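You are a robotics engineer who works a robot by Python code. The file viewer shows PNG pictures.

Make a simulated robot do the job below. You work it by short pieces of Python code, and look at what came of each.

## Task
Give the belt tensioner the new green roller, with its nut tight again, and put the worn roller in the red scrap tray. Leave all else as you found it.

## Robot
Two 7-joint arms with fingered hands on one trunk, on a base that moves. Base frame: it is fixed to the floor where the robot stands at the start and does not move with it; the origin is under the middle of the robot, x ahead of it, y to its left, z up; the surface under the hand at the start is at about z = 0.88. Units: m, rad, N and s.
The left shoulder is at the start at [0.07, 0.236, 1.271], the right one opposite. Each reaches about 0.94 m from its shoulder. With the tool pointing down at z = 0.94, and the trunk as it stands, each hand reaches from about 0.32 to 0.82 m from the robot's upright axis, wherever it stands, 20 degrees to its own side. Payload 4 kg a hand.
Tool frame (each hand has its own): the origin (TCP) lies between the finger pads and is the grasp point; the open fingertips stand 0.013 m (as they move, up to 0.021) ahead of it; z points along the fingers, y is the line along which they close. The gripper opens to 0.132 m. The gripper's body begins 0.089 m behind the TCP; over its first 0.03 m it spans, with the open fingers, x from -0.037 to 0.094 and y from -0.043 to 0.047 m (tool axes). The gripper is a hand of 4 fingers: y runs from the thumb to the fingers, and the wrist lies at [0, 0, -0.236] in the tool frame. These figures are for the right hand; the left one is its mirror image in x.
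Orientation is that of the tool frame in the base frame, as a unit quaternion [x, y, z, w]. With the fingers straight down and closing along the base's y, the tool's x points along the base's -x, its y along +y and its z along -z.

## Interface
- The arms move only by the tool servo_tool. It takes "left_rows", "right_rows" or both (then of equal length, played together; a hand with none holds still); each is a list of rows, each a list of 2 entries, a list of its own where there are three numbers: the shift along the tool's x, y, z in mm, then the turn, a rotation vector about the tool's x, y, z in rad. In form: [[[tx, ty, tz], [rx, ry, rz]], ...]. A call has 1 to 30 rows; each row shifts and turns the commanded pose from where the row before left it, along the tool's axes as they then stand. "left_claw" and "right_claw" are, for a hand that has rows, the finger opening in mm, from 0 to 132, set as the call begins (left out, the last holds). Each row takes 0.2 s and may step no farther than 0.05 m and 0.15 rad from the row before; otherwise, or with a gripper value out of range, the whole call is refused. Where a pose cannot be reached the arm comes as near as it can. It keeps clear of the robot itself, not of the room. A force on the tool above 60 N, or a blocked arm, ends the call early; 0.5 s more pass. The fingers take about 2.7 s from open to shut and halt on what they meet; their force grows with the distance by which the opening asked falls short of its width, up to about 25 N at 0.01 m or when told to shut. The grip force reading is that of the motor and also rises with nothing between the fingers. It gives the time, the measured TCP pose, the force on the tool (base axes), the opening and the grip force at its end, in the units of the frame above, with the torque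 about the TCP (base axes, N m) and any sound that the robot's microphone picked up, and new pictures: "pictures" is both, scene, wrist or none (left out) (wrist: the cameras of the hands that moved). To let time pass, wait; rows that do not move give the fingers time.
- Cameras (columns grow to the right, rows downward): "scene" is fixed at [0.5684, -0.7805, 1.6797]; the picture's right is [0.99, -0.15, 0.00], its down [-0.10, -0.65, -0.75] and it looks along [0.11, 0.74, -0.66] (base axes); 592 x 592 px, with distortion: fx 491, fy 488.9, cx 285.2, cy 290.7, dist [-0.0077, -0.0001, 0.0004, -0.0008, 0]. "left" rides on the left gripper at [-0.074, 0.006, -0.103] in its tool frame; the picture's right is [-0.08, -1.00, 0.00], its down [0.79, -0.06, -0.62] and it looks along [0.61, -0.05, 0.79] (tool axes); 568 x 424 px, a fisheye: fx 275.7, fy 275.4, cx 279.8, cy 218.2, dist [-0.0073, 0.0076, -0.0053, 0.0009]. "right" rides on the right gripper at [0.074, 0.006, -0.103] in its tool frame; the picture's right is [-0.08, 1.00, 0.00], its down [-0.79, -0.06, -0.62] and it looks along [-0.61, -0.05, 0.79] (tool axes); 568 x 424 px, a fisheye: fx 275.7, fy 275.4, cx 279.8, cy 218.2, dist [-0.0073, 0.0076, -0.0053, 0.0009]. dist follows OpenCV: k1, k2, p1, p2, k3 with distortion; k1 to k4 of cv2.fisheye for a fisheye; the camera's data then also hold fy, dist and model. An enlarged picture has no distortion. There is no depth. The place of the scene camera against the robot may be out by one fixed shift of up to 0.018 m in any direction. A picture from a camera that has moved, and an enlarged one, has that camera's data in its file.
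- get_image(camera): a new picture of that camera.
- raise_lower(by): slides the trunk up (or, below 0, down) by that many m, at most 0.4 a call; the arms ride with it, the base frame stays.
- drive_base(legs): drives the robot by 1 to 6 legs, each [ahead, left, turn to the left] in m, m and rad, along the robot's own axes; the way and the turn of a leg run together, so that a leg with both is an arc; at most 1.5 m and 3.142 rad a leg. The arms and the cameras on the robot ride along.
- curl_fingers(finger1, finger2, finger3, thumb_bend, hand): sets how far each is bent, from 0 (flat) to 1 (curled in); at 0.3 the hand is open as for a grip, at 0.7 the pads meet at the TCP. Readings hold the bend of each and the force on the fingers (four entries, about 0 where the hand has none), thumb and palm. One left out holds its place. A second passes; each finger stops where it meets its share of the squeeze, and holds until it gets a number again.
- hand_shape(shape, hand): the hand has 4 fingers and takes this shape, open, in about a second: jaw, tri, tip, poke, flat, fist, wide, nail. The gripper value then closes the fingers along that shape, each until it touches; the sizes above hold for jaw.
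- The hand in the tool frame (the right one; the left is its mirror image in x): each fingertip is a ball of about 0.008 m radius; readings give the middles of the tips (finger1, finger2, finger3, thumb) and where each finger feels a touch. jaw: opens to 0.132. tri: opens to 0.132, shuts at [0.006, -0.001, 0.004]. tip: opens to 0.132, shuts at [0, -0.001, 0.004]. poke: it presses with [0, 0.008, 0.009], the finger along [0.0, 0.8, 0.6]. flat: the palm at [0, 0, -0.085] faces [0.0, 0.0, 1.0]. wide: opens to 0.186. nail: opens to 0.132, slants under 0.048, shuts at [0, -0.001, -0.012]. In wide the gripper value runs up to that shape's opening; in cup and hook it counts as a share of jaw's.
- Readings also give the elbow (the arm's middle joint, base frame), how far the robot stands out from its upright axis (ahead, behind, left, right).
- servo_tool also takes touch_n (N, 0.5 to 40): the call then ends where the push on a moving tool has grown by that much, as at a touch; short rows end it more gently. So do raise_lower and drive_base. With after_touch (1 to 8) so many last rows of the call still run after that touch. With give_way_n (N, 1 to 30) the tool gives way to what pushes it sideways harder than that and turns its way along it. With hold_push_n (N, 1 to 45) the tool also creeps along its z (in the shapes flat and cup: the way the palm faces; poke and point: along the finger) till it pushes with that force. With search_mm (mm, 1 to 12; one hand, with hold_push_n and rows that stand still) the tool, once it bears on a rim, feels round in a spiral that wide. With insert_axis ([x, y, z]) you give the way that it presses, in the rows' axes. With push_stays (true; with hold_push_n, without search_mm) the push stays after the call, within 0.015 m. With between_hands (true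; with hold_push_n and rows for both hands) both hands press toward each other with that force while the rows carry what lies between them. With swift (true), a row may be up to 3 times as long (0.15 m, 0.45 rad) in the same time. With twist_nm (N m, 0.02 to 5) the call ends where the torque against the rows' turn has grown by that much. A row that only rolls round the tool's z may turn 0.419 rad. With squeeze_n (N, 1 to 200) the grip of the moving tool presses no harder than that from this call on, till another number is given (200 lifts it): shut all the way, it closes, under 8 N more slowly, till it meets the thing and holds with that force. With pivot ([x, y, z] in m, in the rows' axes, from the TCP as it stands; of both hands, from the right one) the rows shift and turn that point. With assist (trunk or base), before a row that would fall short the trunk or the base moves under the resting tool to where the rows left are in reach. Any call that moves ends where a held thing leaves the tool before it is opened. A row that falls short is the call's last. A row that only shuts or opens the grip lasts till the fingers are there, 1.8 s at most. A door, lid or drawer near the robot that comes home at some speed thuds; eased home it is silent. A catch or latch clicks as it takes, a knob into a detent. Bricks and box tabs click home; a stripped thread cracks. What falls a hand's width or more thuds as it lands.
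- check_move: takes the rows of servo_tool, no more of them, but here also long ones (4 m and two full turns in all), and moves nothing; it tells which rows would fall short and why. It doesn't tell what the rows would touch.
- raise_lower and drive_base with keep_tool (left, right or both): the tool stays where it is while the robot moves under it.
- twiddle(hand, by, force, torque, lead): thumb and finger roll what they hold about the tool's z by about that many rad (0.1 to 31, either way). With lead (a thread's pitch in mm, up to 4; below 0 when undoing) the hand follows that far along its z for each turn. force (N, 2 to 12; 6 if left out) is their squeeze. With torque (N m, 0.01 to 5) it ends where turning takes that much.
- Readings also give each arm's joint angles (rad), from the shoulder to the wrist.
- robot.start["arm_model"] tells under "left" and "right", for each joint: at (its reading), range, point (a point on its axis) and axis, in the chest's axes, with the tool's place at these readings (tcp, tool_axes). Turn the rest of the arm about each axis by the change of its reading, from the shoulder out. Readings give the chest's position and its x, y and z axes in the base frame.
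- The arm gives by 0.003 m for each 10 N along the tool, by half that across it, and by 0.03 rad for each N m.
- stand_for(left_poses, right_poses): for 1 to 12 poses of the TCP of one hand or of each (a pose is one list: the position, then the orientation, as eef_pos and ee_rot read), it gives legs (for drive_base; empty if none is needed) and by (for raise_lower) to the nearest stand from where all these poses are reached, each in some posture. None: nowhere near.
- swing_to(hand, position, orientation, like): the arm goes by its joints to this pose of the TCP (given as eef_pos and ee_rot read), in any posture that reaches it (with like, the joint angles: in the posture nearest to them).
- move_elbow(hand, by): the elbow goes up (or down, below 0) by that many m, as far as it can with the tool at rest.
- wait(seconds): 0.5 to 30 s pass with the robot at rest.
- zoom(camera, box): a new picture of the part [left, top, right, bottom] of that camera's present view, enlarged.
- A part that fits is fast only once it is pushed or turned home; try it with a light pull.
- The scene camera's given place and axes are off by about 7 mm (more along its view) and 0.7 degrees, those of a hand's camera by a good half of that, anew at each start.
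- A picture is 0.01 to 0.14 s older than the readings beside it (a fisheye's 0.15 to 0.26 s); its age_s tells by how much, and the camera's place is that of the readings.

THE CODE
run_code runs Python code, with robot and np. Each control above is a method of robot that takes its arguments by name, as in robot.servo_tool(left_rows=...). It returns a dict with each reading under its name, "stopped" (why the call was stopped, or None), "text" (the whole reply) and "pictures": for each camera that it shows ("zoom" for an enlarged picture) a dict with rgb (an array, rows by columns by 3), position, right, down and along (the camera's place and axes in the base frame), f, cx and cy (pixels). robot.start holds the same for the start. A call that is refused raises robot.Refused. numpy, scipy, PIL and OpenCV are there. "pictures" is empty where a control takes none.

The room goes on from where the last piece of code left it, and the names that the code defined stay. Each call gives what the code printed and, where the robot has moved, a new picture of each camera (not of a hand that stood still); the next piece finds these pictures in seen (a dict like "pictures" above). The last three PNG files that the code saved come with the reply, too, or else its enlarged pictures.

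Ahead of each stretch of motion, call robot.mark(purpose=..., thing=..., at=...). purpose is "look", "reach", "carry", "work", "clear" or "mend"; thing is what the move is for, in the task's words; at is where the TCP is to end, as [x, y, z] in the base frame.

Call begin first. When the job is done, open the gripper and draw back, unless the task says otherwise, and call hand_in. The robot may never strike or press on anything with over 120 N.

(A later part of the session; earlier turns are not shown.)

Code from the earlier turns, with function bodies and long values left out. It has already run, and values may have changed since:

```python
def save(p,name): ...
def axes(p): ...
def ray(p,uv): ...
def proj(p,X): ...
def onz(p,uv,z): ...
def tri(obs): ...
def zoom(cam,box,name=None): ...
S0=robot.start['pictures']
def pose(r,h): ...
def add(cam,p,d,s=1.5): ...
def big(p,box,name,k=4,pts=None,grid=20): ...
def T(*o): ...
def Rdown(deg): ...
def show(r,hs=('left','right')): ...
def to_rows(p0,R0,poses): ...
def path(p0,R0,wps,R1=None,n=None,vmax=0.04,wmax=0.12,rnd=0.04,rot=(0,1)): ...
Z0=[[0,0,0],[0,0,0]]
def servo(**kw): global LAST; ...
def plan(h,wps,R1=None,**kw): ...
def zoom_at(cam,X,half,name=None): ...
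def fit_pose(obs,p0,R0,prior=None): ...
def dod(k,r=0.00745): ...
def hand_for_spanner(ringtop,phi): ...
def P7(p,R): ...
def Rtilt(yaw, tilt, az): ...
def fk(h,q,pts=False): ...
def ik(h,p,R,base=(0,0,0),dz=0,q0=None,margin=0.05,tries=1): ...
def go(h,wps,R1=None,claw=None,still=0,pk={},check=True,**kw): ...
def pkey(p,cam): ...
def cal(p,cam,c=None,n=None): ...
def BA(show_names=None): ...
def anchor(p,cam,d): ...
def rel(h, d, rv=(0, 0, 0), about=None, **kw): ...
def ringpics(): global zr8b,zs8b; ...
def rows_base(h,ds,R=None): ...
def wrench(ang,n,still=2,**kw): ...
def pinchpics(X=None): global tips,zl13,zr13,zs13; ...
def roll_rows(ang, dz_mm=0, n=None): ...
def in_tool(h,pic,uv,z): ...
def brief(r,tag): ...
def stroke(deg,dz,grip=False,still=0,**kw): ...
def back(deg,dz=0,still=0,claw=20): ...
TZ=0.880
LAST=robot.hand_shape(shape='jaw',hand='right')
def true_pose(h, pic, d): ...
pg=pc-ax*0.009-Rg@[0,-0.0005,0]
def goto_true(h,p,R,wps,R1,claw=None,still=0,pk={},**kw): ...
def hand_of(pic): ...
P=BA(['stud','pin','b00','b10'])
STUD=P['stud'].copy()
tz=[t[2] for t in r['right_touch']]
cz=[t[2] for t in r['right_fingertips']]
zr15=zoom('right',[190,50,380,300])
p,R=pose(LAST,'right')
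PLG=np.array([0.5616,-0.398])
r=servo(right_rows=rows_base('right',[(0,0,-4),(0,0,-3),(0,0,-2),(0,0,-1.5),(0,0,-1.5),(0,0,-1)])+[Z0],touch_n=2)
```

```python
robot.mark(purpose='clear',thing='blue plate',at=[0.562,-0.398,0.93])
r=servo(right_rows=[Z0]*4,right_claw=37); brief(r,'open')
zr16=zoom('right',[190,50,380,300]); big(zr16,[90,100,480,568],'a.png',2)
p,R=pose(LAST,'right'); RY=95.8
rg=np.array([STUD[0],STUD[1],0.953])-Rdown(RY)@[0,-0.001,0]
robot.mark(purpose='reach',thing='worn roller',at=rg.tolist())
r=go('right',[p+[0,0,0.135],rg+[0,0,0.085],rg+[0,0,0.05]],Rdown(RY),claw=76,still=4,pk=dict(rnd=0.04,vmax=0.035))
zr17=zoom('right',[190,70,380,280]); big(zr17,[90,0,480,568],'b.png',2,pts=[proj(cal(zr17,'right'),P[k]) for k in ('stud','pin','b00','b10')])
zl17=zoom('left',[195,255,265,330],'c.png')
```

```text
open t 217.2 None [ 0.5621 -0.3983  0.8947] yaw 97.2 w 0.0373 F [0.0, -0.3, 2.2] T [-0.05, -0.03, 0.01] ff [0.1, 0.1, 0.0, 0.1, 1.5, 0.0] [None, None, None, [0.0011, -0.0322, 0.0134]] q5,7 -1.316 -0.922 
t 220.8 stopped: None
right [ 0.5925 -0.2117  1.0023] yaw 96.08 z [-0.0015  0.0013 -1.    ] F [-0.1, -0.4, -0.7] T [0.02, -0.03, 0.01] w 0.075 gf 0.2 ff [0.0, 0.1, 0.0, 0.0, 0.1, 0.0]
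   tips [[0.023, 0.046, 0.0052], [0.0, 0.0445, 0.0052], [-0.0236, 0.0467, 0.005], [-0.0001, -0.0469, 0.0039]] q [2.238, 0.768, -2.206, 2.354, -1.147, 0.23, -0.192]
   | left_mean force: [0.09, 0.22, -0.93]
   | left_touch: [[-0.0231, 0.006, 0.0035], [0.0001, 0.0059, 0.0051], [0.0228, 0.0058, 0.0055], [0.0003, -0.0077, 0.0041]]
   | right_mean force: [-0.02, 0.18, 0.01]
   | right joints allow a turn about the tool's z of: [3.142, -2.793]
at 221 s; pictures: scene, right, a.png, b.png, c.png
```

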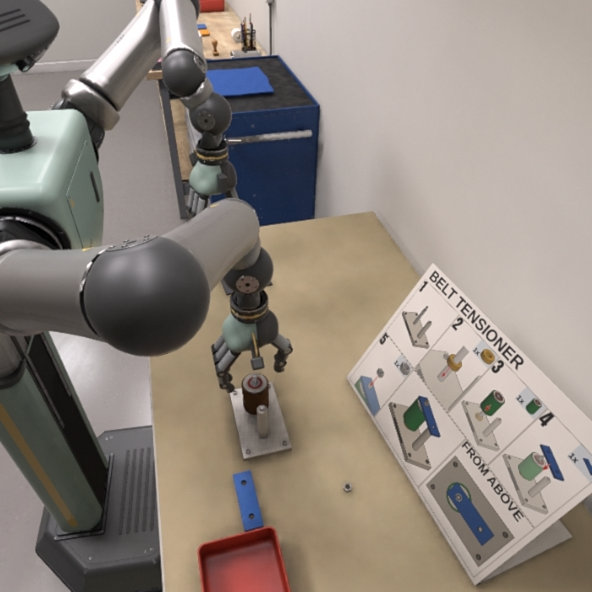

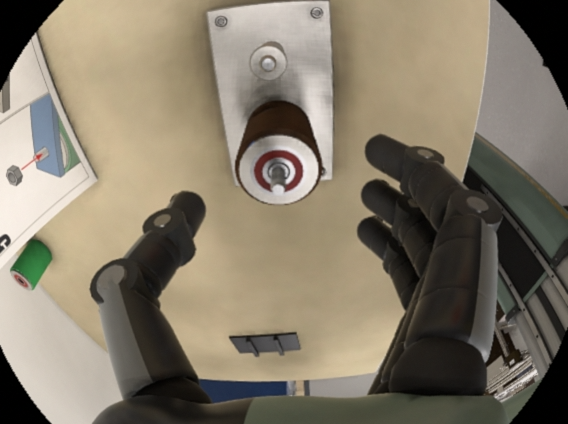

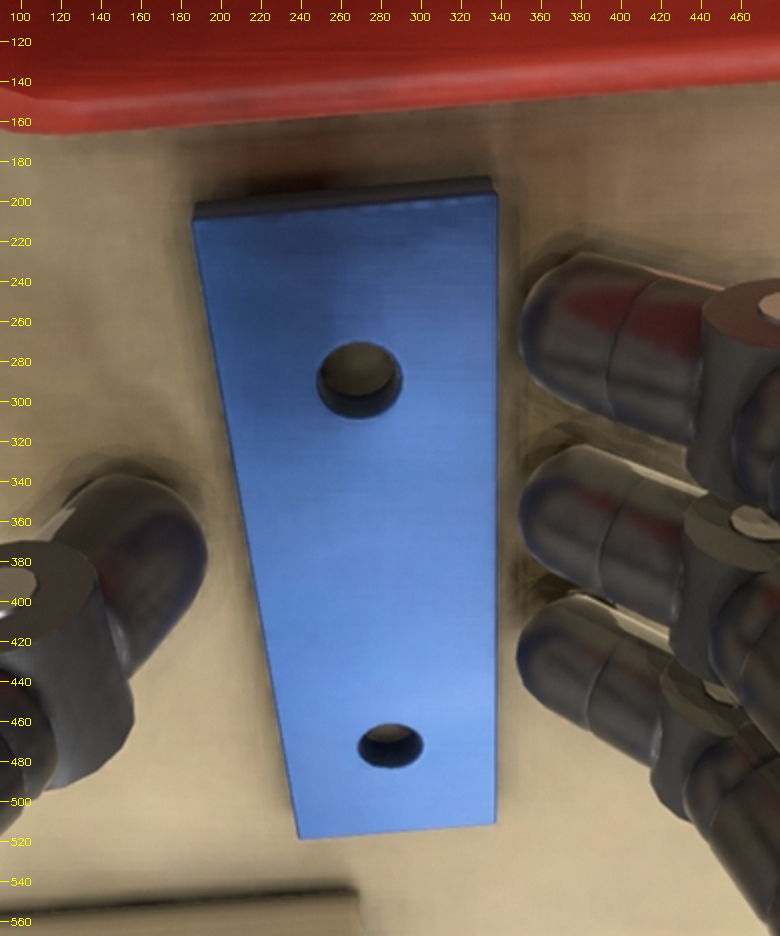

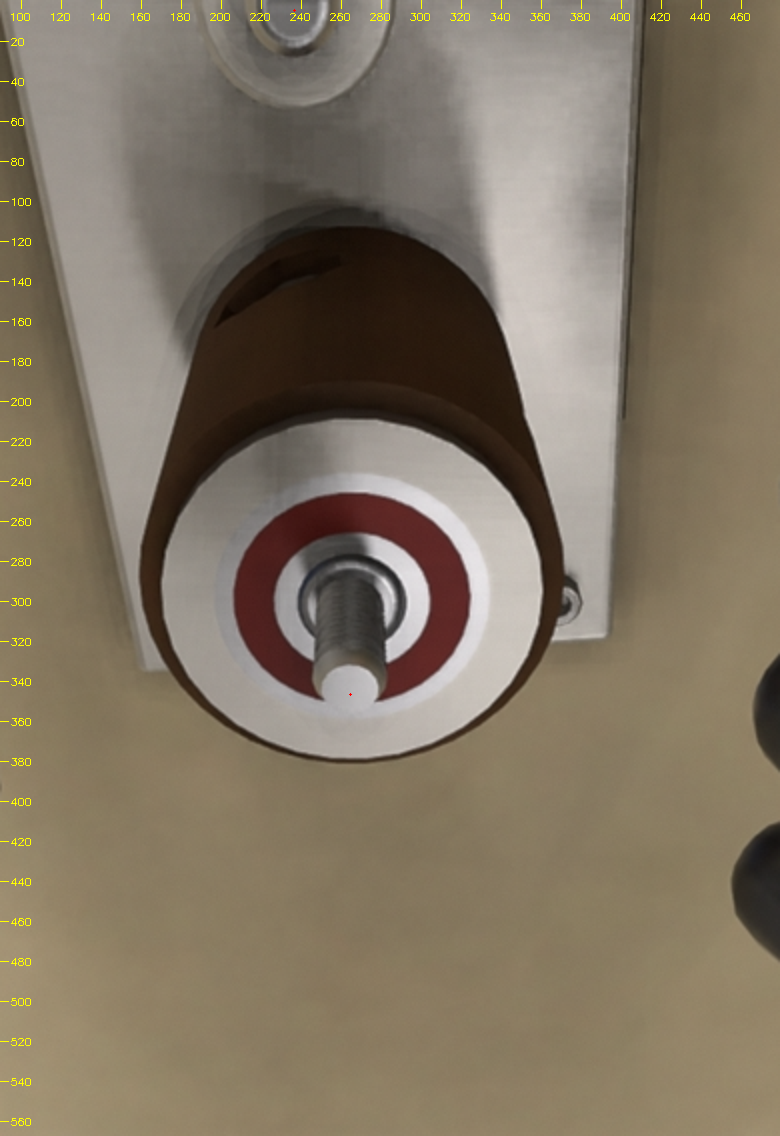

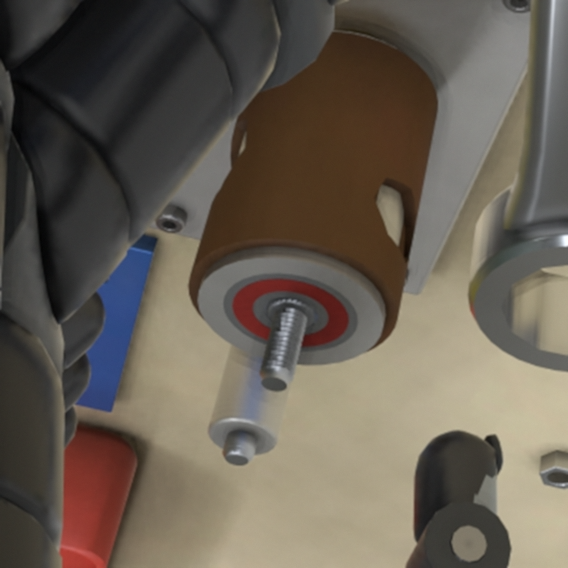

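```python
q=cal(zr17,'right'); ql=cal(zl17,'left'); zs17=zoom('scene',[225,365,295,435]); big(zs17,[100,30,450,500],'a.png',2)
print('face centre',T((q,(266,299)),(ql,(291,306))))
for z in (0.970,0.971): print(z,onz(q,(266,299),z),'bore',np.linalg.norm(onz(q,(239,300),z)-onz(q,(293,300),z)),'face',np.linalg.norm(onz(q,(170,298),z)-onz(q,(361,290),z)))
sc=cal(S0['scene'],'scene'); r0=cal(S0['right'],'right')
print('tray corners',T((sc,(199,548)),(r0,(182,139))),T((sc,(274,529)),(r0,(203,222))),onz(r0,(85,177),0.915))
q16=cal(zr16,'right'); cs=np.array([onz(q16,uv,TZ+0.006) for uv in [(185,209),(338,196),(337,511),(239,519)]]); PL_C=cs.mean(0); ax=(cs[2]+cs[3]-cs[0]-cs[1]); PL_H=np.degrees(np.arctan2(ax[1],ax[0])); print(PL_C,PL_H,np.linalg.norm(cs[0]-cs[1]),np.linalg.norm(cs[1]-cs[2]))
r=go('right',[rg],Rdown(RY),claw=70,touch_n=4,pk=dict(vmax=0.02))
r=servo(right_rows=[Z0]*6,right_claw=0,squeeze_n=20); show(r,('right',))
```

```text
face centre (array([ 0.5938, -0.2111,  0.9674]), [0.26, 0.26])
0.97 [ 0.5941 -0.2125  0.97  ] bore 0.012504533099813536 face 0.04399898473200647
0.971 [ 0.5941 -0.213   0.971 ] bore 0.012411511811938945 face 0.043671676051843994
tray corners (array([ 0.479 , -0.4604,  0.9015]), [0.37, 0.37]) (array([ 0.5961, -0.4567,  0.9206]), [0.38, 0.38]) [ 0.5022 -0.627   0.915 ]
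[ 0.5609 -0.3866  0.886 ] 96.67761578320449 0.03155916490615185 0.09952952475495061
t 223.2 stopped: None
right [ 0.5932 -0.2102  0.9535] yaw 95.75 z [ 0.0028  0.0001 -1.    ] F [0.6, 0.5, -0.4] T [0.02, 0.0, 0.03] w 0.0696 gf 0.1 ff [0.0, 0.0, 0.1, 0.0, 0.0, 0.0]
   tips [[0.0222, 0.0432, 0.0046], [0.0004, 0.0426, 0.0055], [-0.023, 0.0431, 0.0049], [0.0009, -0.0433, 0.0034]] q [2.066, 0.768, -2.196, 2.321, -1.143, 0.079, -0.211]
   | left_touch: [[-0.0229, 0.006, 0.0044], [0.0003, 0.0064, 0.005], [0.0232, 0.0057, 0.0045], [-0.0005, -0.008, 0.0041]]
   | right joints allow a turn about the tool's z of: [3.142, -2.793]
t 225.9 stopped: None
right [ 0.5932 -0.2103  0.9536] yaw 95.75 z [ 0.0028  0.0001 -1.    ] F [0.0, -0.3, 0.9] T [0.01, 0.02, -0.03] w 0.0379 gf 14.0 ff [4.0, 3.3, 4.8, 0.0, 12.0, 0.1]
   tips [[0.0235, 0.0181, 0.0044], [-0.0004, 0.0318, 0.0048], [-0.0224, 0.0203, 0.0057], [-0.0001, -0.033, 0.0029]] q [2.066, 0.768, -2.196, 2.321, -1.141, 0.079, -0.213]
   | left_mean force: [-0.08, -0.08, -0.89]
   | left_touch: [[-0.0229, 0.007, 0.0042], [0.0003, 0.0057, 0.0045], [0.0234, 0.0056, 0.0049], [0.0009, -0.0085, 0.0045]]
   | right_mean force: [-0.24, -0.15, 0.08]
   | right_touch: [[0.0193, 0.0141, 0.0048], [0.0003, 0.024, 0.0051], [-0.0193, 0.015, 0.0057], [-0.0015, -0.0255, 0.003]]
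   | right joints allow a turn about the tool's z of: [3.142, -2.793]
at 226 s; pictures: scene, right, a.png
```

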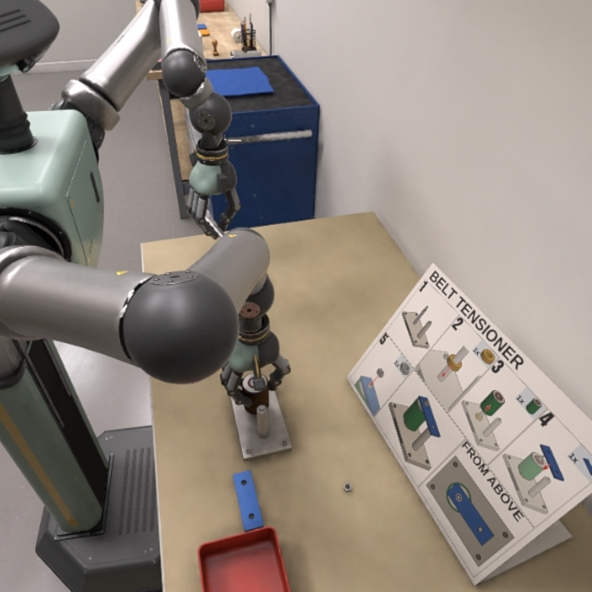

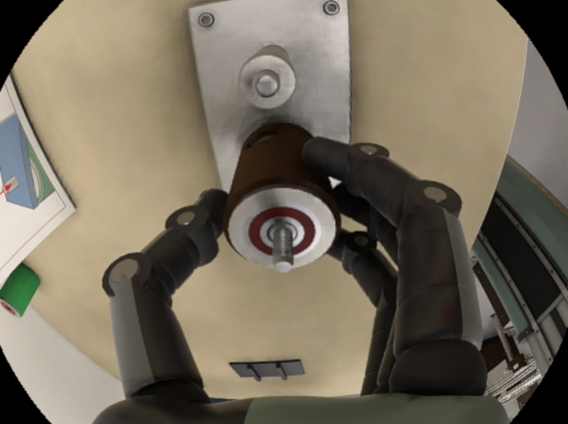

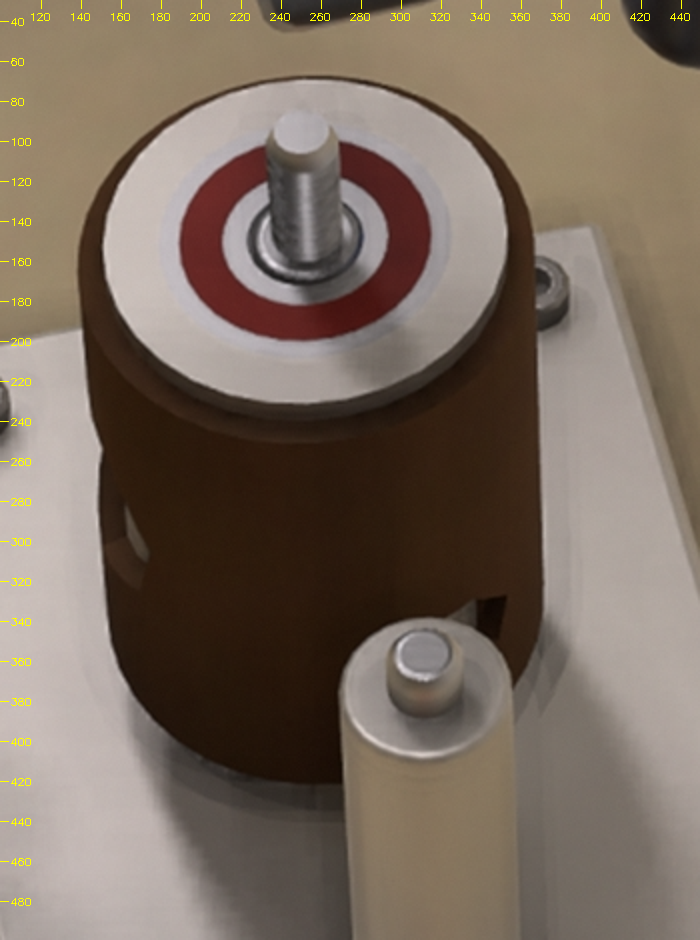

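```python
p,R=pose(LAST,'right'); ROLL_ON=(p.copy(),R.copy()); zr_roll=zoom('right',[190,90,380,290])
robot.mark(purpose='work',thing='worn roller',at=(p+[0,0,0.105]).tolist())
r=go('right',[p+[0,0,0.105]],touch_n=10,still=3,pk=dict(vmax=0.008))
zs17=zoom('scene',[215,330,305,440],'a.png'); zl17=zoom('left',[185,255,275,365],'b.png')
```

```text
t 231.1 stopped: None
right [ 0.5941 -0.2106  1.0612] yaw 95.75 z [ 0.0028  0.0001 -1.    ] F [0.0, -0.3, -2.5] T [-0.01, 0.01, -0.04] w 0.0377 gf 19.9 ff [4.9, 5.2, 7.8, 0.0, 15.8, 0.0]
   tips [[0.0235, 0.0181, 0.0044], [0.0001, 0.0307, 0.0047], [-0.0231, 0.0203, 0.0054], [-0.0001, -0.033, 0.0029]] q [2.3, 0.81, -2.063, 2.349, -1.274, 0.384, -0.197]
   | left_mean force: [0.02, -0.28, -0.53]
   | left_touch: [[-0.0228, 0.0073, 0.0038], [-0.0003, 0.006, 0.0053], [0.0227, 0.0055, 0.0044], [-0.0005, -0.0077, 0.004]]
   | right_mean force: [-0.62, -0.13, -2.96]
   | right_touch: [[0.0195, 0.014, 0.0053], [-0.0002, 0.0252, 0.0059], [-0.0189, 0.0162, 0.005], [-0.0018, -0.0247, 0.0027]]
   | right joints allow a turn about the tool's z of: [3.142, -2.793]
at 231 s; pictures: scene, right, a.png, b.png
```

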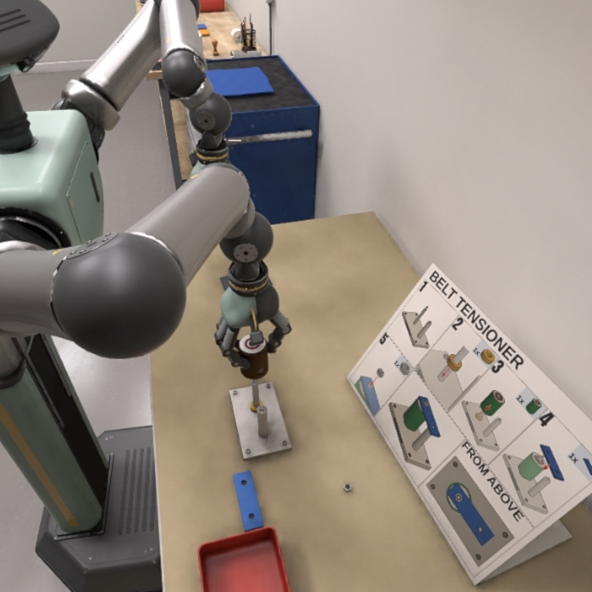

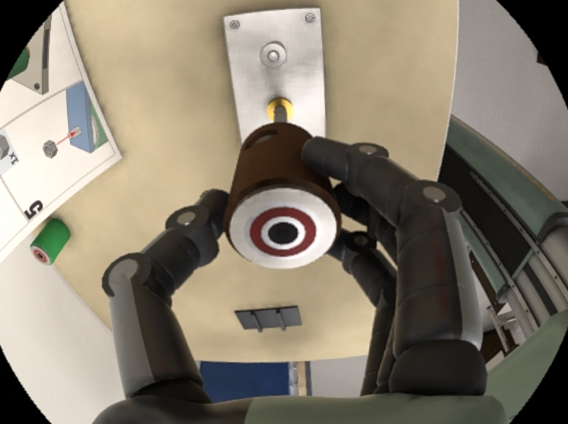

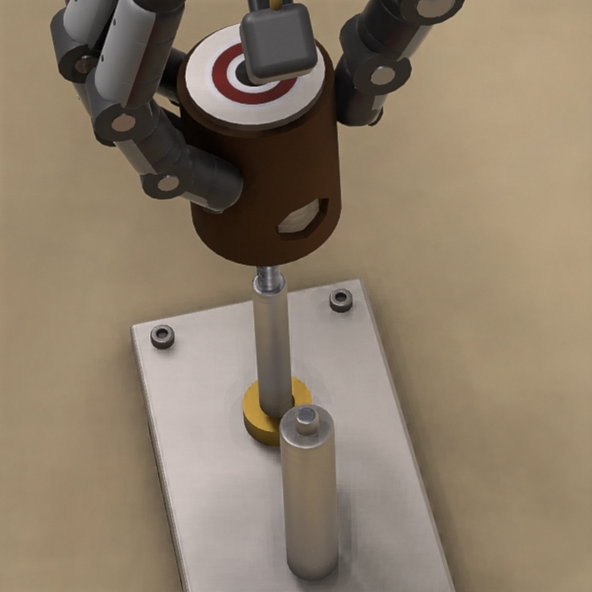

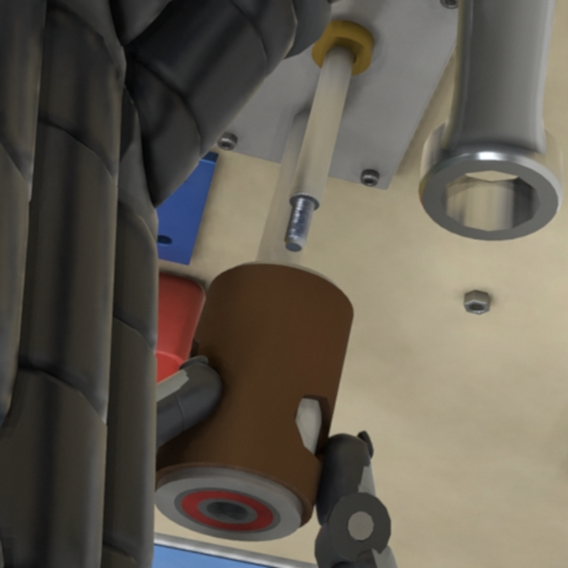

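```python
zr18=zoom('right',[20,210,85,275]); big(zr18,[60,60,520,520],'a.png',2)
zl18=zoom('left',[425,245,485,305]); big(zl18,[80,80,500,500],'b.png',2)
ZR=0.912
tc=np.array([onz(r0,uv,ZR) for uv in [(182,139),(207,205),(85,177)]]); print(tc,[onz(sc,uv,ZR) for uv in [(199,548),(274,529)]])
a,b,c=onz(sc,(199,547),ZR),onz(sc,(275,528),ZR),onz(r0,(85,177),ZR); TRAY=(b+c)/2; print(TRAY)
p,R=pose(LAST,'right')
robot.mark(purpose='carry',thing='worn roller',at=[float(TRAY[0]),float(TRAY[1]),0.936])
r=go('right',[[0.58,-0.36,1.06],[TRAY[0],TRAY[1],1.03],[TRAY[0],TRAY[1],0.95]],Rdown(80),pk=dict(rnd=0.05,vmax=0.04))
if r is not None:
    r=servo(right_rows=rows_base('right',[(0,0,-4),(0,0,-4),(0,0,-3),(0,0,-2),(0,0,-2),(0,0,-2),(0,0,-2),(0,0,-2)])+[Z0],touch_n=3.5); show(r,('right',))
```

```text
[[ 0.475  -0.4562  0.912 ]
 [ 0.5742 -0.4467  0.912 ]
 [ 0.5035 -0.63    0.912 ]] [array([ 0.4804, -0.4644,  0.912 ]), array([ 0.5962, -0.4535,  0.912 ])]
[ 0.5508 -0.5411  0.912 ]
NOT MOVED: right hand would fall short: row 6, 7, 8, 9, 10 (row 6: joint 3, 5 at its end (1 is at the shoulder); short by 0.013 m and 0.0 rad; another posture of the arm reaches the last pose; with assist the robot looks for a place from which the rows are in reach)
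right fingertips at the last pose, as now bent (base frame): [[0.528, -0.562, 0.943], [0.52, -0.537, 0.943], [0.534, -0.516, 0.943], [0.581, -0.548, 0.945]]
at 231 s; pictures: scene, a.png, b.png
```

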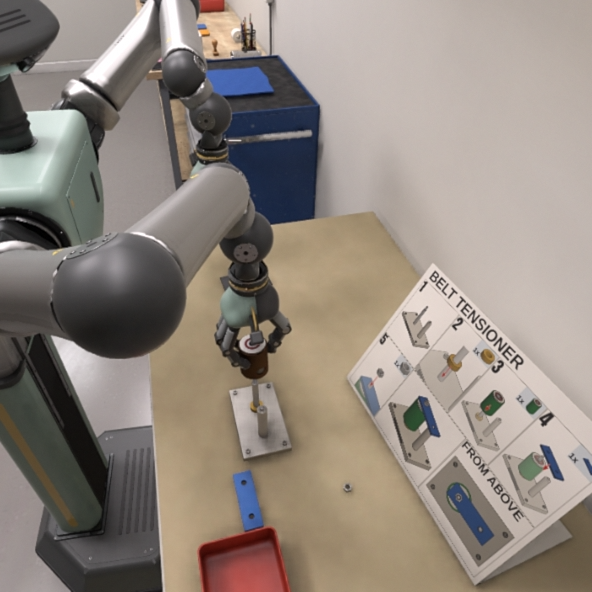

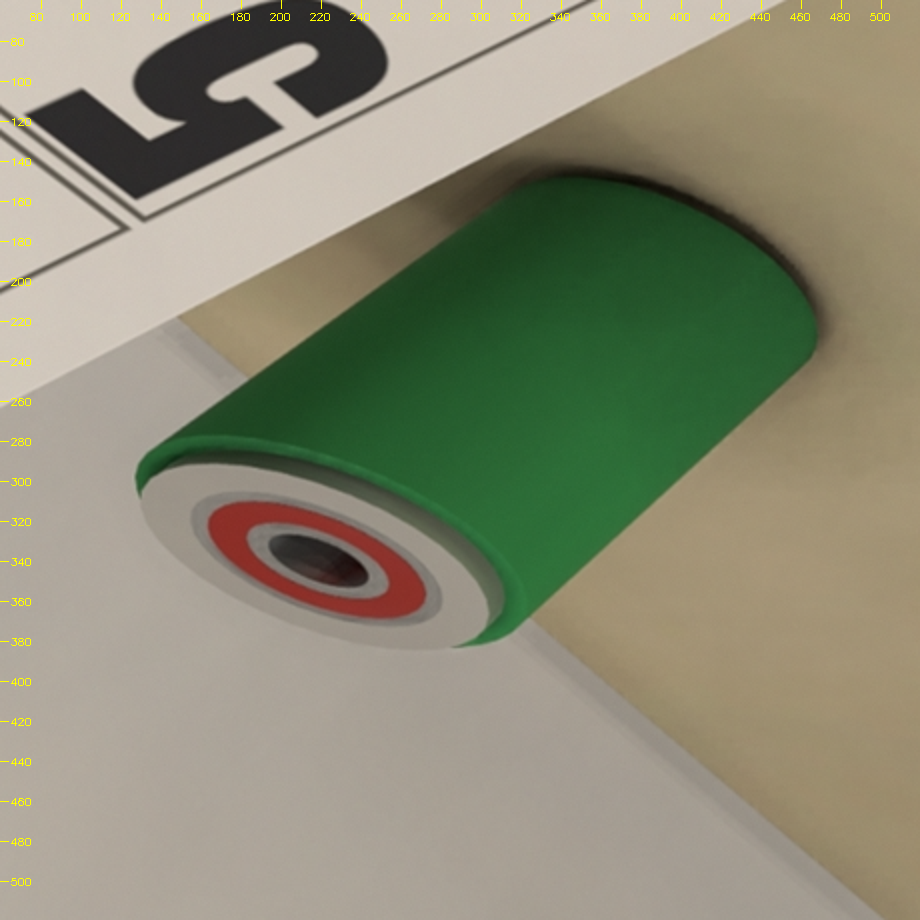

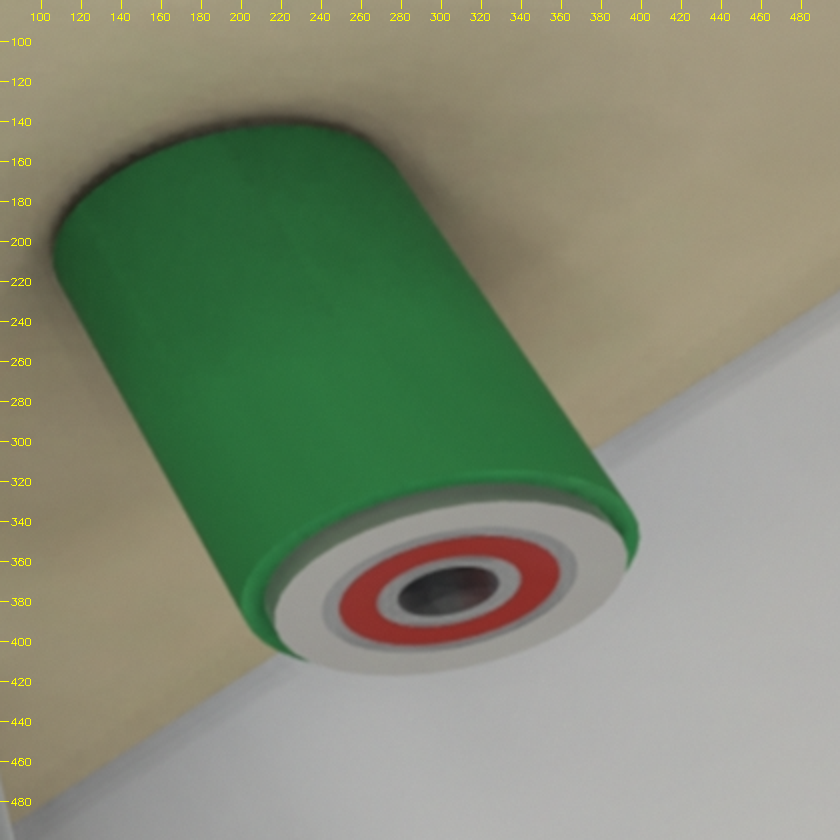

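```python
GT,e=T((cal(zr18,'right'),(219,339.5)),(cal(zl18,'left'),(303.5,374.5))); print('green top',GT,e)
for nm,wps,Rt_ in [('low',[[0.585,-0.33,1.06],[0.56,-0.44,0.99],[TRAY[0],TRAY[1],0.985],[TRAY[0],TRAY[1],0.95]],Rdown(90)),
               ('wide',[[0.63,-0.33,1.06],[0.62,-0.45,1.0],[TRAY[0]+0.01,TRAY[1],0.985],[TRAY[0]+0.01,TRAY[1],0.95]],Rdown(90)),
               ('wide near',[[0.63,-0.33,1.06],[0.61,-0.44,0.99],[TRAY[0]+0.012,-0.515,0.985],[TRAY[0]+0.012,-0.515,0.95]],Rdown(90)),
               ('wide near 60',[[0.63,-0.33,1.06],[0.61,-0.44,0.99],[TRAY[0]+0.012,-0.515,0.985],[TRAY[0]+0.012,-0.515,0.95]],Rdown(50)),
               ('tilt',[[0.63,-0.33,1.06],[0.61,-0.44,0.99],[TRAY[0],TRAY[1],0.99],[TRAY[0],TRAY[1],0.955]],Rtilt(90,5,180))]:
    print(nm,robot.check_move(right_rows=plan('right',wps,Rt_,rnd=0.05))['text'].split('\n')[0])
```

```text
green top [ 0.9778 -0.0365  0.9471] [0.0, 0.0]
low right hand would fall short: row 7, 8, 9, 10 (row 7: joint 3, 5 at its end (1 is at the shoulder); short by 0.036 m and 0.017 rad; another posture of the arm reaches the last pose; with assist the robot looks for a place from which the rows are in reach)
wide right hand would fall short: row 8, 9, 10 (row 8: joint 3, 5 at its end (1 is at the shoulder); short by 0.01 m and 0.0 rad; another posture of the arm reaches the last pose; with assist the robot looks for a place from which the rows are in reach)
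wide near right hand would fall short: row 9, 10 (row 9: joint 3, 5 at its end (1 is at the shoulder); short by 0.032 m and 0.0 rad; another posture of the arm reaches the last pose; with assist the robot looks for a place from which the rows are in reach)
wide near 60 right hand would fall short: row 9, 10 (row 9: joint 3, 5 at its end (1 is at the shoulder); short by 0.032 m and 0.07 rad; another posture of the arm reaches the last pose; with assist the robot looks for a place from which the rows are in reach)
tilt right hand would fall short: row 8, 9, 10 (row 8: joint 3, 5 at its end (1 is at the shoulder); short by 0.011 m and 0.0 rad; another posture of the arm reaches the last pose; with assist the robot looks for a place from which the rows are in reach)
at 231 s; pictures: scene
```

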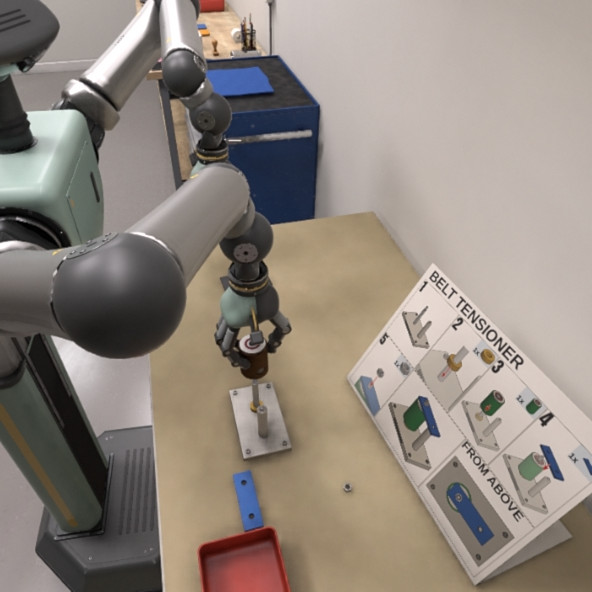

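```python
def sim_path(h,poses,q0,dz=0,base=(0.2,0,0)):
    q=np.array(q0); worst=0
    for p_,R_ in poses:
        e,q,pts=ik(h,p_,R_,base,dz=dz,q0=q,margin=0.04); worst=max(worst,e)
    return round(worst,4),np.round(q,2),np.round(pts[3],2)
p,R=pose(LAST,'right'); q0=LAST['right_joint angles']
for tilt,az in ((0,0),(6,-90),(10,-90),(6,-45),(10,-45),(10,0),(10,-135)):
    wps=[[0.62,-0.33,1.06],[0.60,-0.44,1.0],[0.555,-0.52,0.99],[0.555,-0.52,0.94]]
    poses=path(p,R,wps,Rtilt(85,tilt,az),rnd=0.05,rot=(0,0.7))
    print(tilt,az,[sim_path('right',poses,q0,dz) for dz in (0,0.06,0.12)][0:3])
    print('    ',robot.check_move(right_rows=to_rows(p,R,poses))['text'].split('\n')[0][:150])
```

```text
0 0 [(np.float64(0.0463), array([ 2.36,  1.5 , -2.53,  1.87, -1.43,  0.02, -1.14]), array([ 0.31, -0.58,  1.28])), (np.float64(0.0068), array([ 1.59,  1.59, -1.85,  1.9 , -1.33, -0.08, -1.18]), array([ 0.29, -0.58,  1.32])), (np.float64(0.0), array([ 2.03,  1.5 , -2.53,  1.83, -1.08, -0.09, -1.19]), array([ 0.31, -0.58,  1.39]))]
     right hand would fall short: row 8, 9, 10 (row 8: joint 3, 5 at its end (1 is at the shoulder); short by 0.029 m and 0.017 rad; another posture of the
6 -90 [(np.float64(0.0475), array([ 2.33,  1.46, -2.53,  1.94, -1.43, -0.08, -1.04]), array([ 0.32, -0.58,  1.29])), (np.float64(0.007), array([ 2.25,  1.55, -2.53,  1.96, -1.35, -0.19, -1.09]), array([ 0.3 , -0.58,  1.33])), (np.float64(0.0), array([ 2.  ,  1.46, -2.53,  1.89, -1.1 , -0.21, -1.1 ]), array([ 0.33, -0.58,  1.39]))]
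     right hand would fall short: row 8, 9, 10 (row 8: joint 3, 5 at its end (1 is at the shoulder); short by 0.026 m and 0.017 rad; another posture of the
10 -90 [(np.float64(0.0484), array([ 2.3 ,  1.43, -2.53,  1.98, -1.43, -0.14, -0.97]), array([ 0.33, -0.58,  1.3 ])), (np.float64(0.007), array([ 2.21,  1.51, -2.53,  2.  , -1.35, -0.25, -1.01]), array([ 0.31, -0.58,  1.34])), (np.float64(0.0), array([ 1.98,  1.42, -2.53,  1.92, -1.11, -0.28, -1.03]), array([ 0.34, -0.57,  1.4 ]))]
     right hand would fall short: row 8, 9, 10 (row 8: joint 3, 5 at its end (1 is at the shoulder); short by 0.024 m and 0.017 rad; another posture of the
6 -45 [(np.float64(0.0496), array([ 2.38,  1.54, -2.53,  1.96, -1.43, -0.12, -1.08]), array([ 0.3 , -0.58,  1.27])), (np.float64(0.0101), array([ 1.96,  1.65, -2.21,  1.99, -1.32, -0.22, -1.15]), array([ 0.27, -0.58,  1.31])), (np.float64(0.0), array([ 2.05,  1.57, -2.52,  1.92, -1.07, -0.25, -1.18]), array([ 0.29, -0.58,  1.38]))]
     right hand would fall short: row 8, 9, 10 (row 8: joint 3, 5 at its end (1 is at the shoulder); short by 0.033 m and 0.017 rad; another posture of the
10 -45 [(np.float64(0.0515), array([ 1.44,  1.69, -1.53,  2.12, -1.43, -0.19, -1.07]), array([ 0.26, -0.58,  1.27])), (np.float64(0.0003), array([ 1.24,  1.66, -1.55,  2.06, -1.22, -0.28, -1.11]), array([ 0.27, -0.58,  1.33])), (np.float64(0.0), array([ 2.05,  1.61, -2.53,  1.97, -1.05, -0.35, -1.18]), array([ 0.28, -0.58,  1.37]))]
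     right hand would fall short: row 8, 9, 10 (row 8: joint 3, 5 at its end (1 is at the shoulder); short by 0.035 m and 0.035 rad; another posture of the
10 0 [(np.float64(0.0503), array([ 1.52,  1.77, -1.6 ,  2.08, -1.32, -0.08, -1.19]), array([ 0.23, -0.58,  1.27])), (np.float64(0.0), array([ 2.1 ,  1.8 , -2.27,  2.01, -1.28, -0.22, -1.28]), array([ 0.23, -0.58,  1.29])), (np.float64(0.0), array([ 2.07,  1.73, -2.48,  1.93, -1.03, -0.25, -1.33]), array([ 0.24, -0.58,  1.35]))]
     right hand would fall short: row 7, 8, 9, 10 (row 7: joint 3, 5 at its end (1 is at the shoulder); short by 0.01 m and 0.017 rad; another posture of t
10 -135 [(np.float64(0.0463), array([ 2.26,  1.34, -2.53,  1.87, -1.43,  0.02, -1.02]), array([ 0.36, -0.57,  1.31])), (np.float64(0.0041), array([ 2.15,  1.38, -2.53,  1.88, -1.35, -0.07, -1.03]), array([ 0.35, -0.57,  1.36])), (np.float64(0.0), array([ 1.94,  1.3 , -2.53,  1.81, -1.14, -0.09, -1.03]), array([ 0.38, -0.56,  1.41]))]
     right hand would fall short: row 8, 9, 10 (row 8: joint 3, 5 at its end (1 is at the shoulder); short by 0.02 m and 0.017 rad; another posture of the
at 231 s; pictures: scene
```

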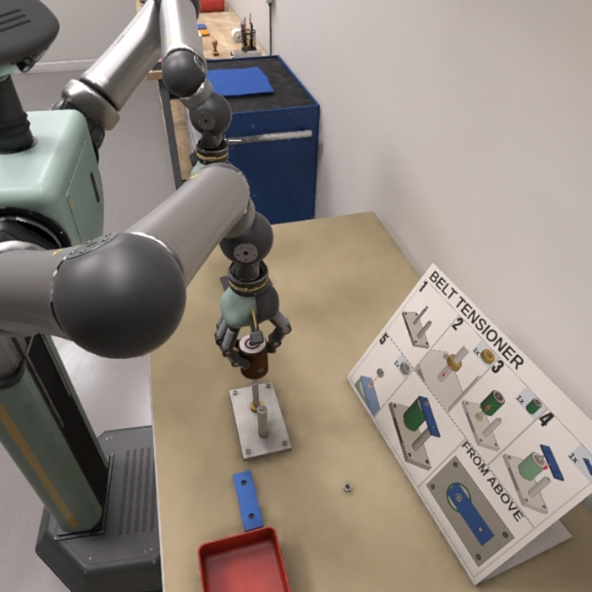

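```python
robot.mark(purpose='carry',thing='worn roller',at=[0.552,-0.53,0.936])
LAST=robot.raise_lower(by=0.12,keep_tool='right'); show(LAST); print(LAST['chest position'])
r=go('right',[[0.61,-0.33,1.06],[0.58,-0.45,1.01],[0.552,-0.53,1.0],[0.552,-0.53,0.95]],Rdown(85),pk=dict(rnd=0.05,vmax=0.04))
if r is not None:
    r=servo(right_rows=rows_base('right',[(0,0,-4),(0,0,-4),(0,0,-3),(0,0,-2),(0,0,-2),(0,0,-2),(0,0,-2),(0,0,-2)])+[Z0],touch_n=3.5); show(r,('right',))
```

```text
t 233.6 stopped: None
left [0.551  0.1026 1.2295] yaw 110.36 z [-0.0482 -0.0517 -0.9975] F [-0.4, 0.1, -1.3] T [-0.02, 0.02, 0.01] w 0.0094 gf 25.1 ff [6.5, 10.0, 6.6, 0.0, 23.1, 0.0]
   tips [[-0.0232, 0.0116, 0.004], [-0.0009, 0.0108, 0.0048], [0.0226, 0.0106, 0.0056], [-0.0004, -0.014, 0.0031]] q [2.283, 0.595, -1.785, 2.358, -1.21, 0.579, 0.602]
right [ 0.5929 -0.2108  1.0573] yaw 95.75 z [ 0.0028  0.0001 -1.    ] F [-0.5, 0.2, -2.5] T [0.0, -0.01, -0.02] w 0.0377 gf 20.2 ff [5.0, 5.2, 7.9, 0.0, 15.8, 0.1]
   tips [[0.0235, 0.0181, 0.0044], [0.0001, 0.0307, 0.0047], [-0.0231, 0.0203, 0.0054], [-0.0001, -0.033, 0.0029]] q [2.028, 0.763, -2.204, 2.313, -1.129, 0.037, -0.216]
   | left_touch: [[-0.0236, 0.0066, 0.0043], [-0.0004, 0.0069, 0.0054], [0.0233, 0.006, 0.0059], [0.0002, -0.0076, 0.004]]
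   | right_touch: [[0.0187, 0.0143, 0.0045], [-0.0002, 0.025, 0.0051], [-0.0194, 0.0157, 0.0051], [-0.0016, -0.0248, 0.0029]]
[0.2043, -0.0003, 1.3907]
t 236.4 stopped: None
right [ 0.5514 -0.531   0.9525] yaw 84.97 z [-0.0016 -0.0042 -1.    ] F [0.1, -0.8, -2.9] T [-0.01, 0.02, 0.02] w 0.0375 gf 19.9 ff [4.6, 4.8, 7.9, 0.0, 15.6, 0.1]
   tips [[0.0235, 0.0181, 0.0044], [0.0001, 0.0307, 0.0047], [-0.0231, 0.0203, 0.0054], [-0.0001, -0.033, 0.0029]] q [1.857, 1.58, -2.276, 1.854, -1.166, -0.12, -1.234]
   | left_touch: [[-0.0232, 0.0073, 0.0041], [0.0, 0.0058, 0.0052], [0.0226, 0.0063, 0.0051], [-0.0012, -0.0076, 0.0038]]
   | right_touch: [[0.0183, 0.0145, 0.0047], [0.0001, 0.0246, 0.0043], [-0.0191, 0.0159, 0.0053], [-0.0008, -0.0254, 0.0032]]
   | right joints allow a turn about the tool's z of: [4.189, -1.745]
t 238.4 stopped: stopped in row 7 (right hand): the force on the tool changed by as much as was asked; the commanded pose now lies on the row's line, as far along as the tool got
right [ 0.5516 -0.5303  0.9377] yaw 84.89 z [-0.0001 -0.0028 -1.    ] F [-0.1, 0.9, -2.7] T [0.02, -0.01, 0.04] w 0.0375 gf 19.9 ff [4.9, 4.9, 8.2, 0.0, 15.9, 0.0]
   tips [[0.0232, 0.0179, 0.0052], [0.0001, 0.0307, 0.0047], [-0.0228, 0.0191, 0.0048], [-0.0001, -0.033, 0.0029]] q [1.827, 1.56, -2.292, 1.838, -1.117, -0.12, -1.234]
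   | left_touch: [[-0.0235, 0.0071, 0.0041], [0.0002, 0.0061, 0.005], [0.0229, 0.0057, 0.0051], [-0.0004, -0.009, 0.0038]]
   | right_touch: [[0.019, 0.0128, 0.0049], [0.0, 0.0244, 0.0058], [-0.0188, 0.0153, 0.0055], [-0.0015, -0.0251, 0.0033]]
   | right joints allow a turn about the tool's z of: [4.189, -1.745]
   | stopped in row 7 (right hand): the force on the tool changed by as much as was asked; the commanded pose now lies on the row's line, as far along as the tool got
at 238 s; pictures: scene, right, left
```

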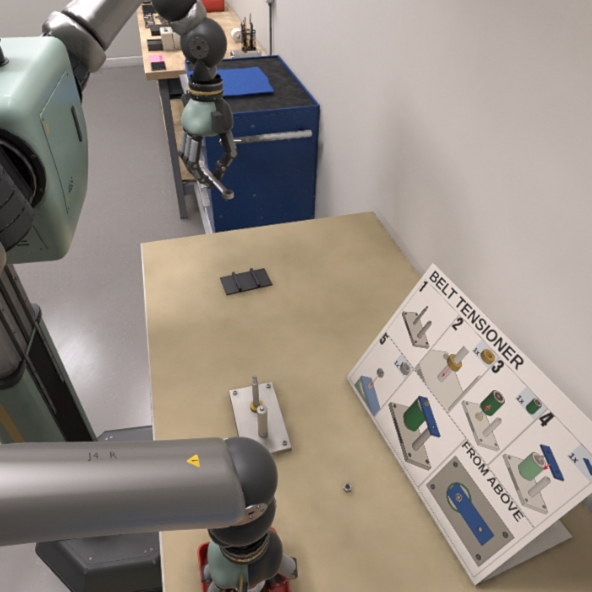

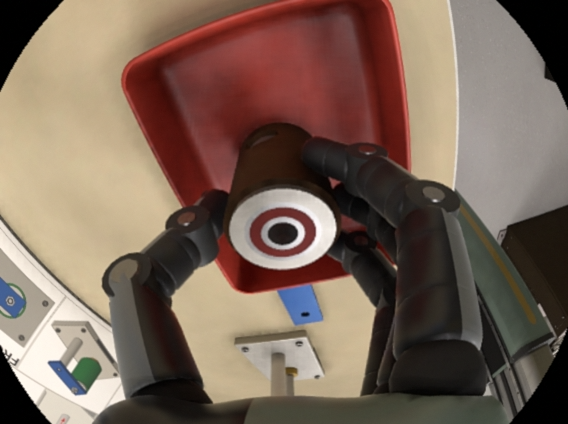

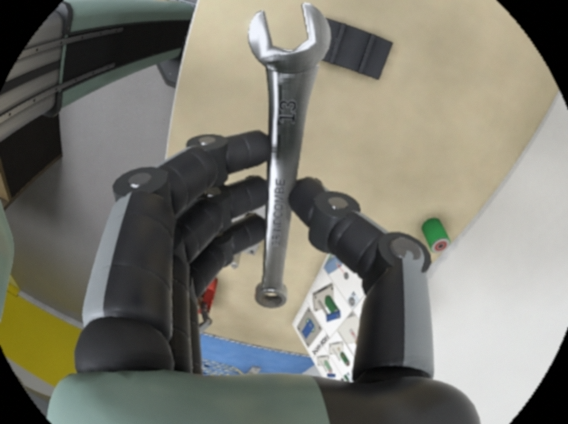

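```python
r=servo(right_rows=rows_base('right',[(0,0,-1.3)])+[Z0]); brief(r,'set')
robot.mark(purpose='clear',thing='worn roller',at=[0.552,-0.53,1.0])
r=servo(right_rows=[Z0]*3,right_claw=66); brief(r,'open')
zl19=zoom('left',[280,200,480,370],'a.png')
def grip_pose(axis_xy,z,tilt,az):
    R=Rtilt(az,tilt,az); return np.array([axis_xy[0],axis_xy[1],z])-R@[0,-0.0005,0.0045],R
qg=[1.84,-0.2,-2.5,0.87,-0.83,0.29,1.54]
for tilt,az in ((22,-15),(25,-15),(28,-15),(30,-15),(30,-22),(33,-20)):
    p_,R_=grip_pose(GT,0.920,tilt,az)
    print('pick',tilt,az,[sim_path('right',[(p_,R_),(p_+[0,0,0.04],R_)],qg,dz) for dz in (0,-0.05)])
for tilt,az in ((28,45),(28,60),(28,75),(28,90),(28,120),(28,150)):
    out=[]
    for dz in (0,-0.05,0.06):
        ps_=[grip_pose(STUD,z,tilt,az) for z in (1.05,1.0,0.94)]
        out.append(sim_path('right',ps_,[2.2,0.9,-2.25,2.3,-1.0,0.1,1.5-np.radians(az)],dz)[:2])
    print('shaft',tilt,az,out)
```

```text
set t 238.9 None [ 0.5517 -0.5308  0.9375] yaw 84.9 w 0.0375 F [0.1, 0.2, -1.3] T [0.04, 0.05, 0.01] ff [4.8, 5.0, 8.3, 0.0, 16.1, 0.0] [[0.019, 0.0132, 0.0052], [0.0003, 0.0238, 0.0041], [-0.0185, 0.0158, 0.005], [-0.0012, -0.0246, 0.0027]] q5,7 -1.115 -1.236 
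open t 240.7 None [ 0.5521 -0.5314  0.9367] yaw 84.9 w 0.0679 F [-0.5, -0.1, 0.4] T [0.0, 0.02, -0.02] ff [0.1, 0.0, 0.0, 0.1, 0.2, 0.1] None q5,7 -1.11 -1.236 
pick 22 -15 [(np.float64(0.0), array([ 1.71, -0.27, -2.48,  0.54, -0.95,  0.49,  1.31]), array([ 0.6 , -0.12,  1.29])), (np.float64(0.0), array([ 1.82, -0.26, -2.51,  0.62, -0.94,  0.57,  1.36]), array([ 0.59, -0.13,  1.28]))]
pick 25 -15 [(np.float64(0.0), array([ 1.77, -0.23, -2.49,  0.71, -0.88,  0.4 ,  1.43]), array([ 0.6 , -0.14,  1.31])), (np.float64(0.0), array([ 1.87, -0.23, -2.51,  0.76, -0.89,  0.48,  1.45]), array([ 0.59, -0.14,  1.3 ]))]
pick 28 -15 [(np.float64(0.0), array([ 1.8 , -0.21, -2.5 ,  0.81, -0.85,  0.32,  1.49]), array([ 0.6 , -0.14,  1.32])), (np.float64(0.0), array([ 1.9 , -0.21, -2.5 ,  0.85, -0.87,  0.38,  1.5 ]), array([ 0.59, -0.14,  1.31]))]
pick 30 -15 [(np.float64(0.0), array([ 1.82, -0.21, -2.5 ,  0.86, -0.84,  0.26,  1.52]), array([ 0.6 , -0.14,  1.33])), (np.float64(0.0), array([ 1.91, -0.2 , -2.49,  0.91, -0.86,  0.32,  1.52]), array([ 0.59, -0.15,  1.31]))]
pick 30 -22 [(np.float64(0.0), array([ 1.76, -0.27, -2.49,  0.72, -0.94,  0.3 ,  1.56]), array([ 0.59, -0.12,  1.31])), (np.float64(0.0), array([ 1.87, -0.26, -2.5 ,  0.78, -0.95,  0.37,  1.58]), array([ 0.59, -0.13,  1.3 ]))]
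pick 33 -20 [(np.float64(0.0), array([ 1.8 , -0.24, -2.49,  0.84, -0.9 ,  0.21,  1.6 ]), array([ 0.6 , -0.13,  1.32])), (np.float64(0.0), array([ 1.9 , -0.23, -2.49,  0.89, -0.92,  0.27,  1.61]), array([ 0.59, -0.14,  1.31]))]
shaft 28 45 [(np.float64(0.0197), array([ 0.35,  1.13, -0.35,  2.47, -1.43, -0.34,  0.17])), (np.float64(0.0197), array([ 0.69,  1.22, -0.55,  2.47, -1.43, -0.13,  0.28])), (np.float64(0.0144), array([ 0.15,  1.11, -0.38,  2.38, -1.24, -0.49, -0.05]))]
shaft 28 60 [(np.float64(0.0019), array([ 0.7 ,  1.33, -0.81,  2.41, -1.15, -0.15, -0.12])), (np.float64(0.0019), array([ 0.82,  1.33, -0.73,  2.46, -1.27, -0.02,  0.  ])), (np.float64(0.0), array([ 1.9 ,  1.26, -2.43,  2.33, -0.6 , -0.21, -0.21]))]
shaft 28 75 [(np.float64(0.0), array([ 2.07,  1.28, -2.35,  2.33, -0.8 ,  0.07, -0.34])), (np.float64(0.0), array([ 2.2 ,  1.32, -2.29,  2.37, -0.92,  0.17, -0.26])), (np.float64(0.0), array([ 1.91,  1.22, -2.42,  2.25, -0.63, -0.02, -0.44]))]
shaft 28 90 [(np.float64(0.0), array([ 2.07,  1.2 , -2.35,  2.23, -0.82,  0.23, -0.58])), (np.float64(0.0), array([ 2.19,  1.24, -2.29,  2.27, -0.93,  0.33, -0.52])), (np.float64(0.0), array([ 1.91,  1.14, -2.4 ,  2.16, -0.67,  0.15, -0.66]))]
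shaft 28 120 [(np.float64(0.0), array([ 2.03,  0.99, -2.34,  2.05, -0.89,  0.49, -1.05])), (np.float64(0.0), array([ 2.14,  1.01, -2.3 ,  2.09, -0.98,  0.57, -1.01])), (np.float64(0.0), array([ 1.89,  0.94, -2.37,  1.98, -0.79,  0.41, -1.1 ]))]
shaft 28 150 [(np.float64(0.0), array([ 2.  ,  0.74, -2.34,  1.91, -1.02,  0.64, -1.53])), (np.float64(0.0), array([ 2.11,  0.76, -2.31,  1.94, -1.09,  0.72, -1.52])), (np.float64(0.0), array([ 1.87,  0.71, -2.37,  1.84, -0.93,  0.56, -1.55]))]
at 241 s; pictures: scene, right, a.png
```

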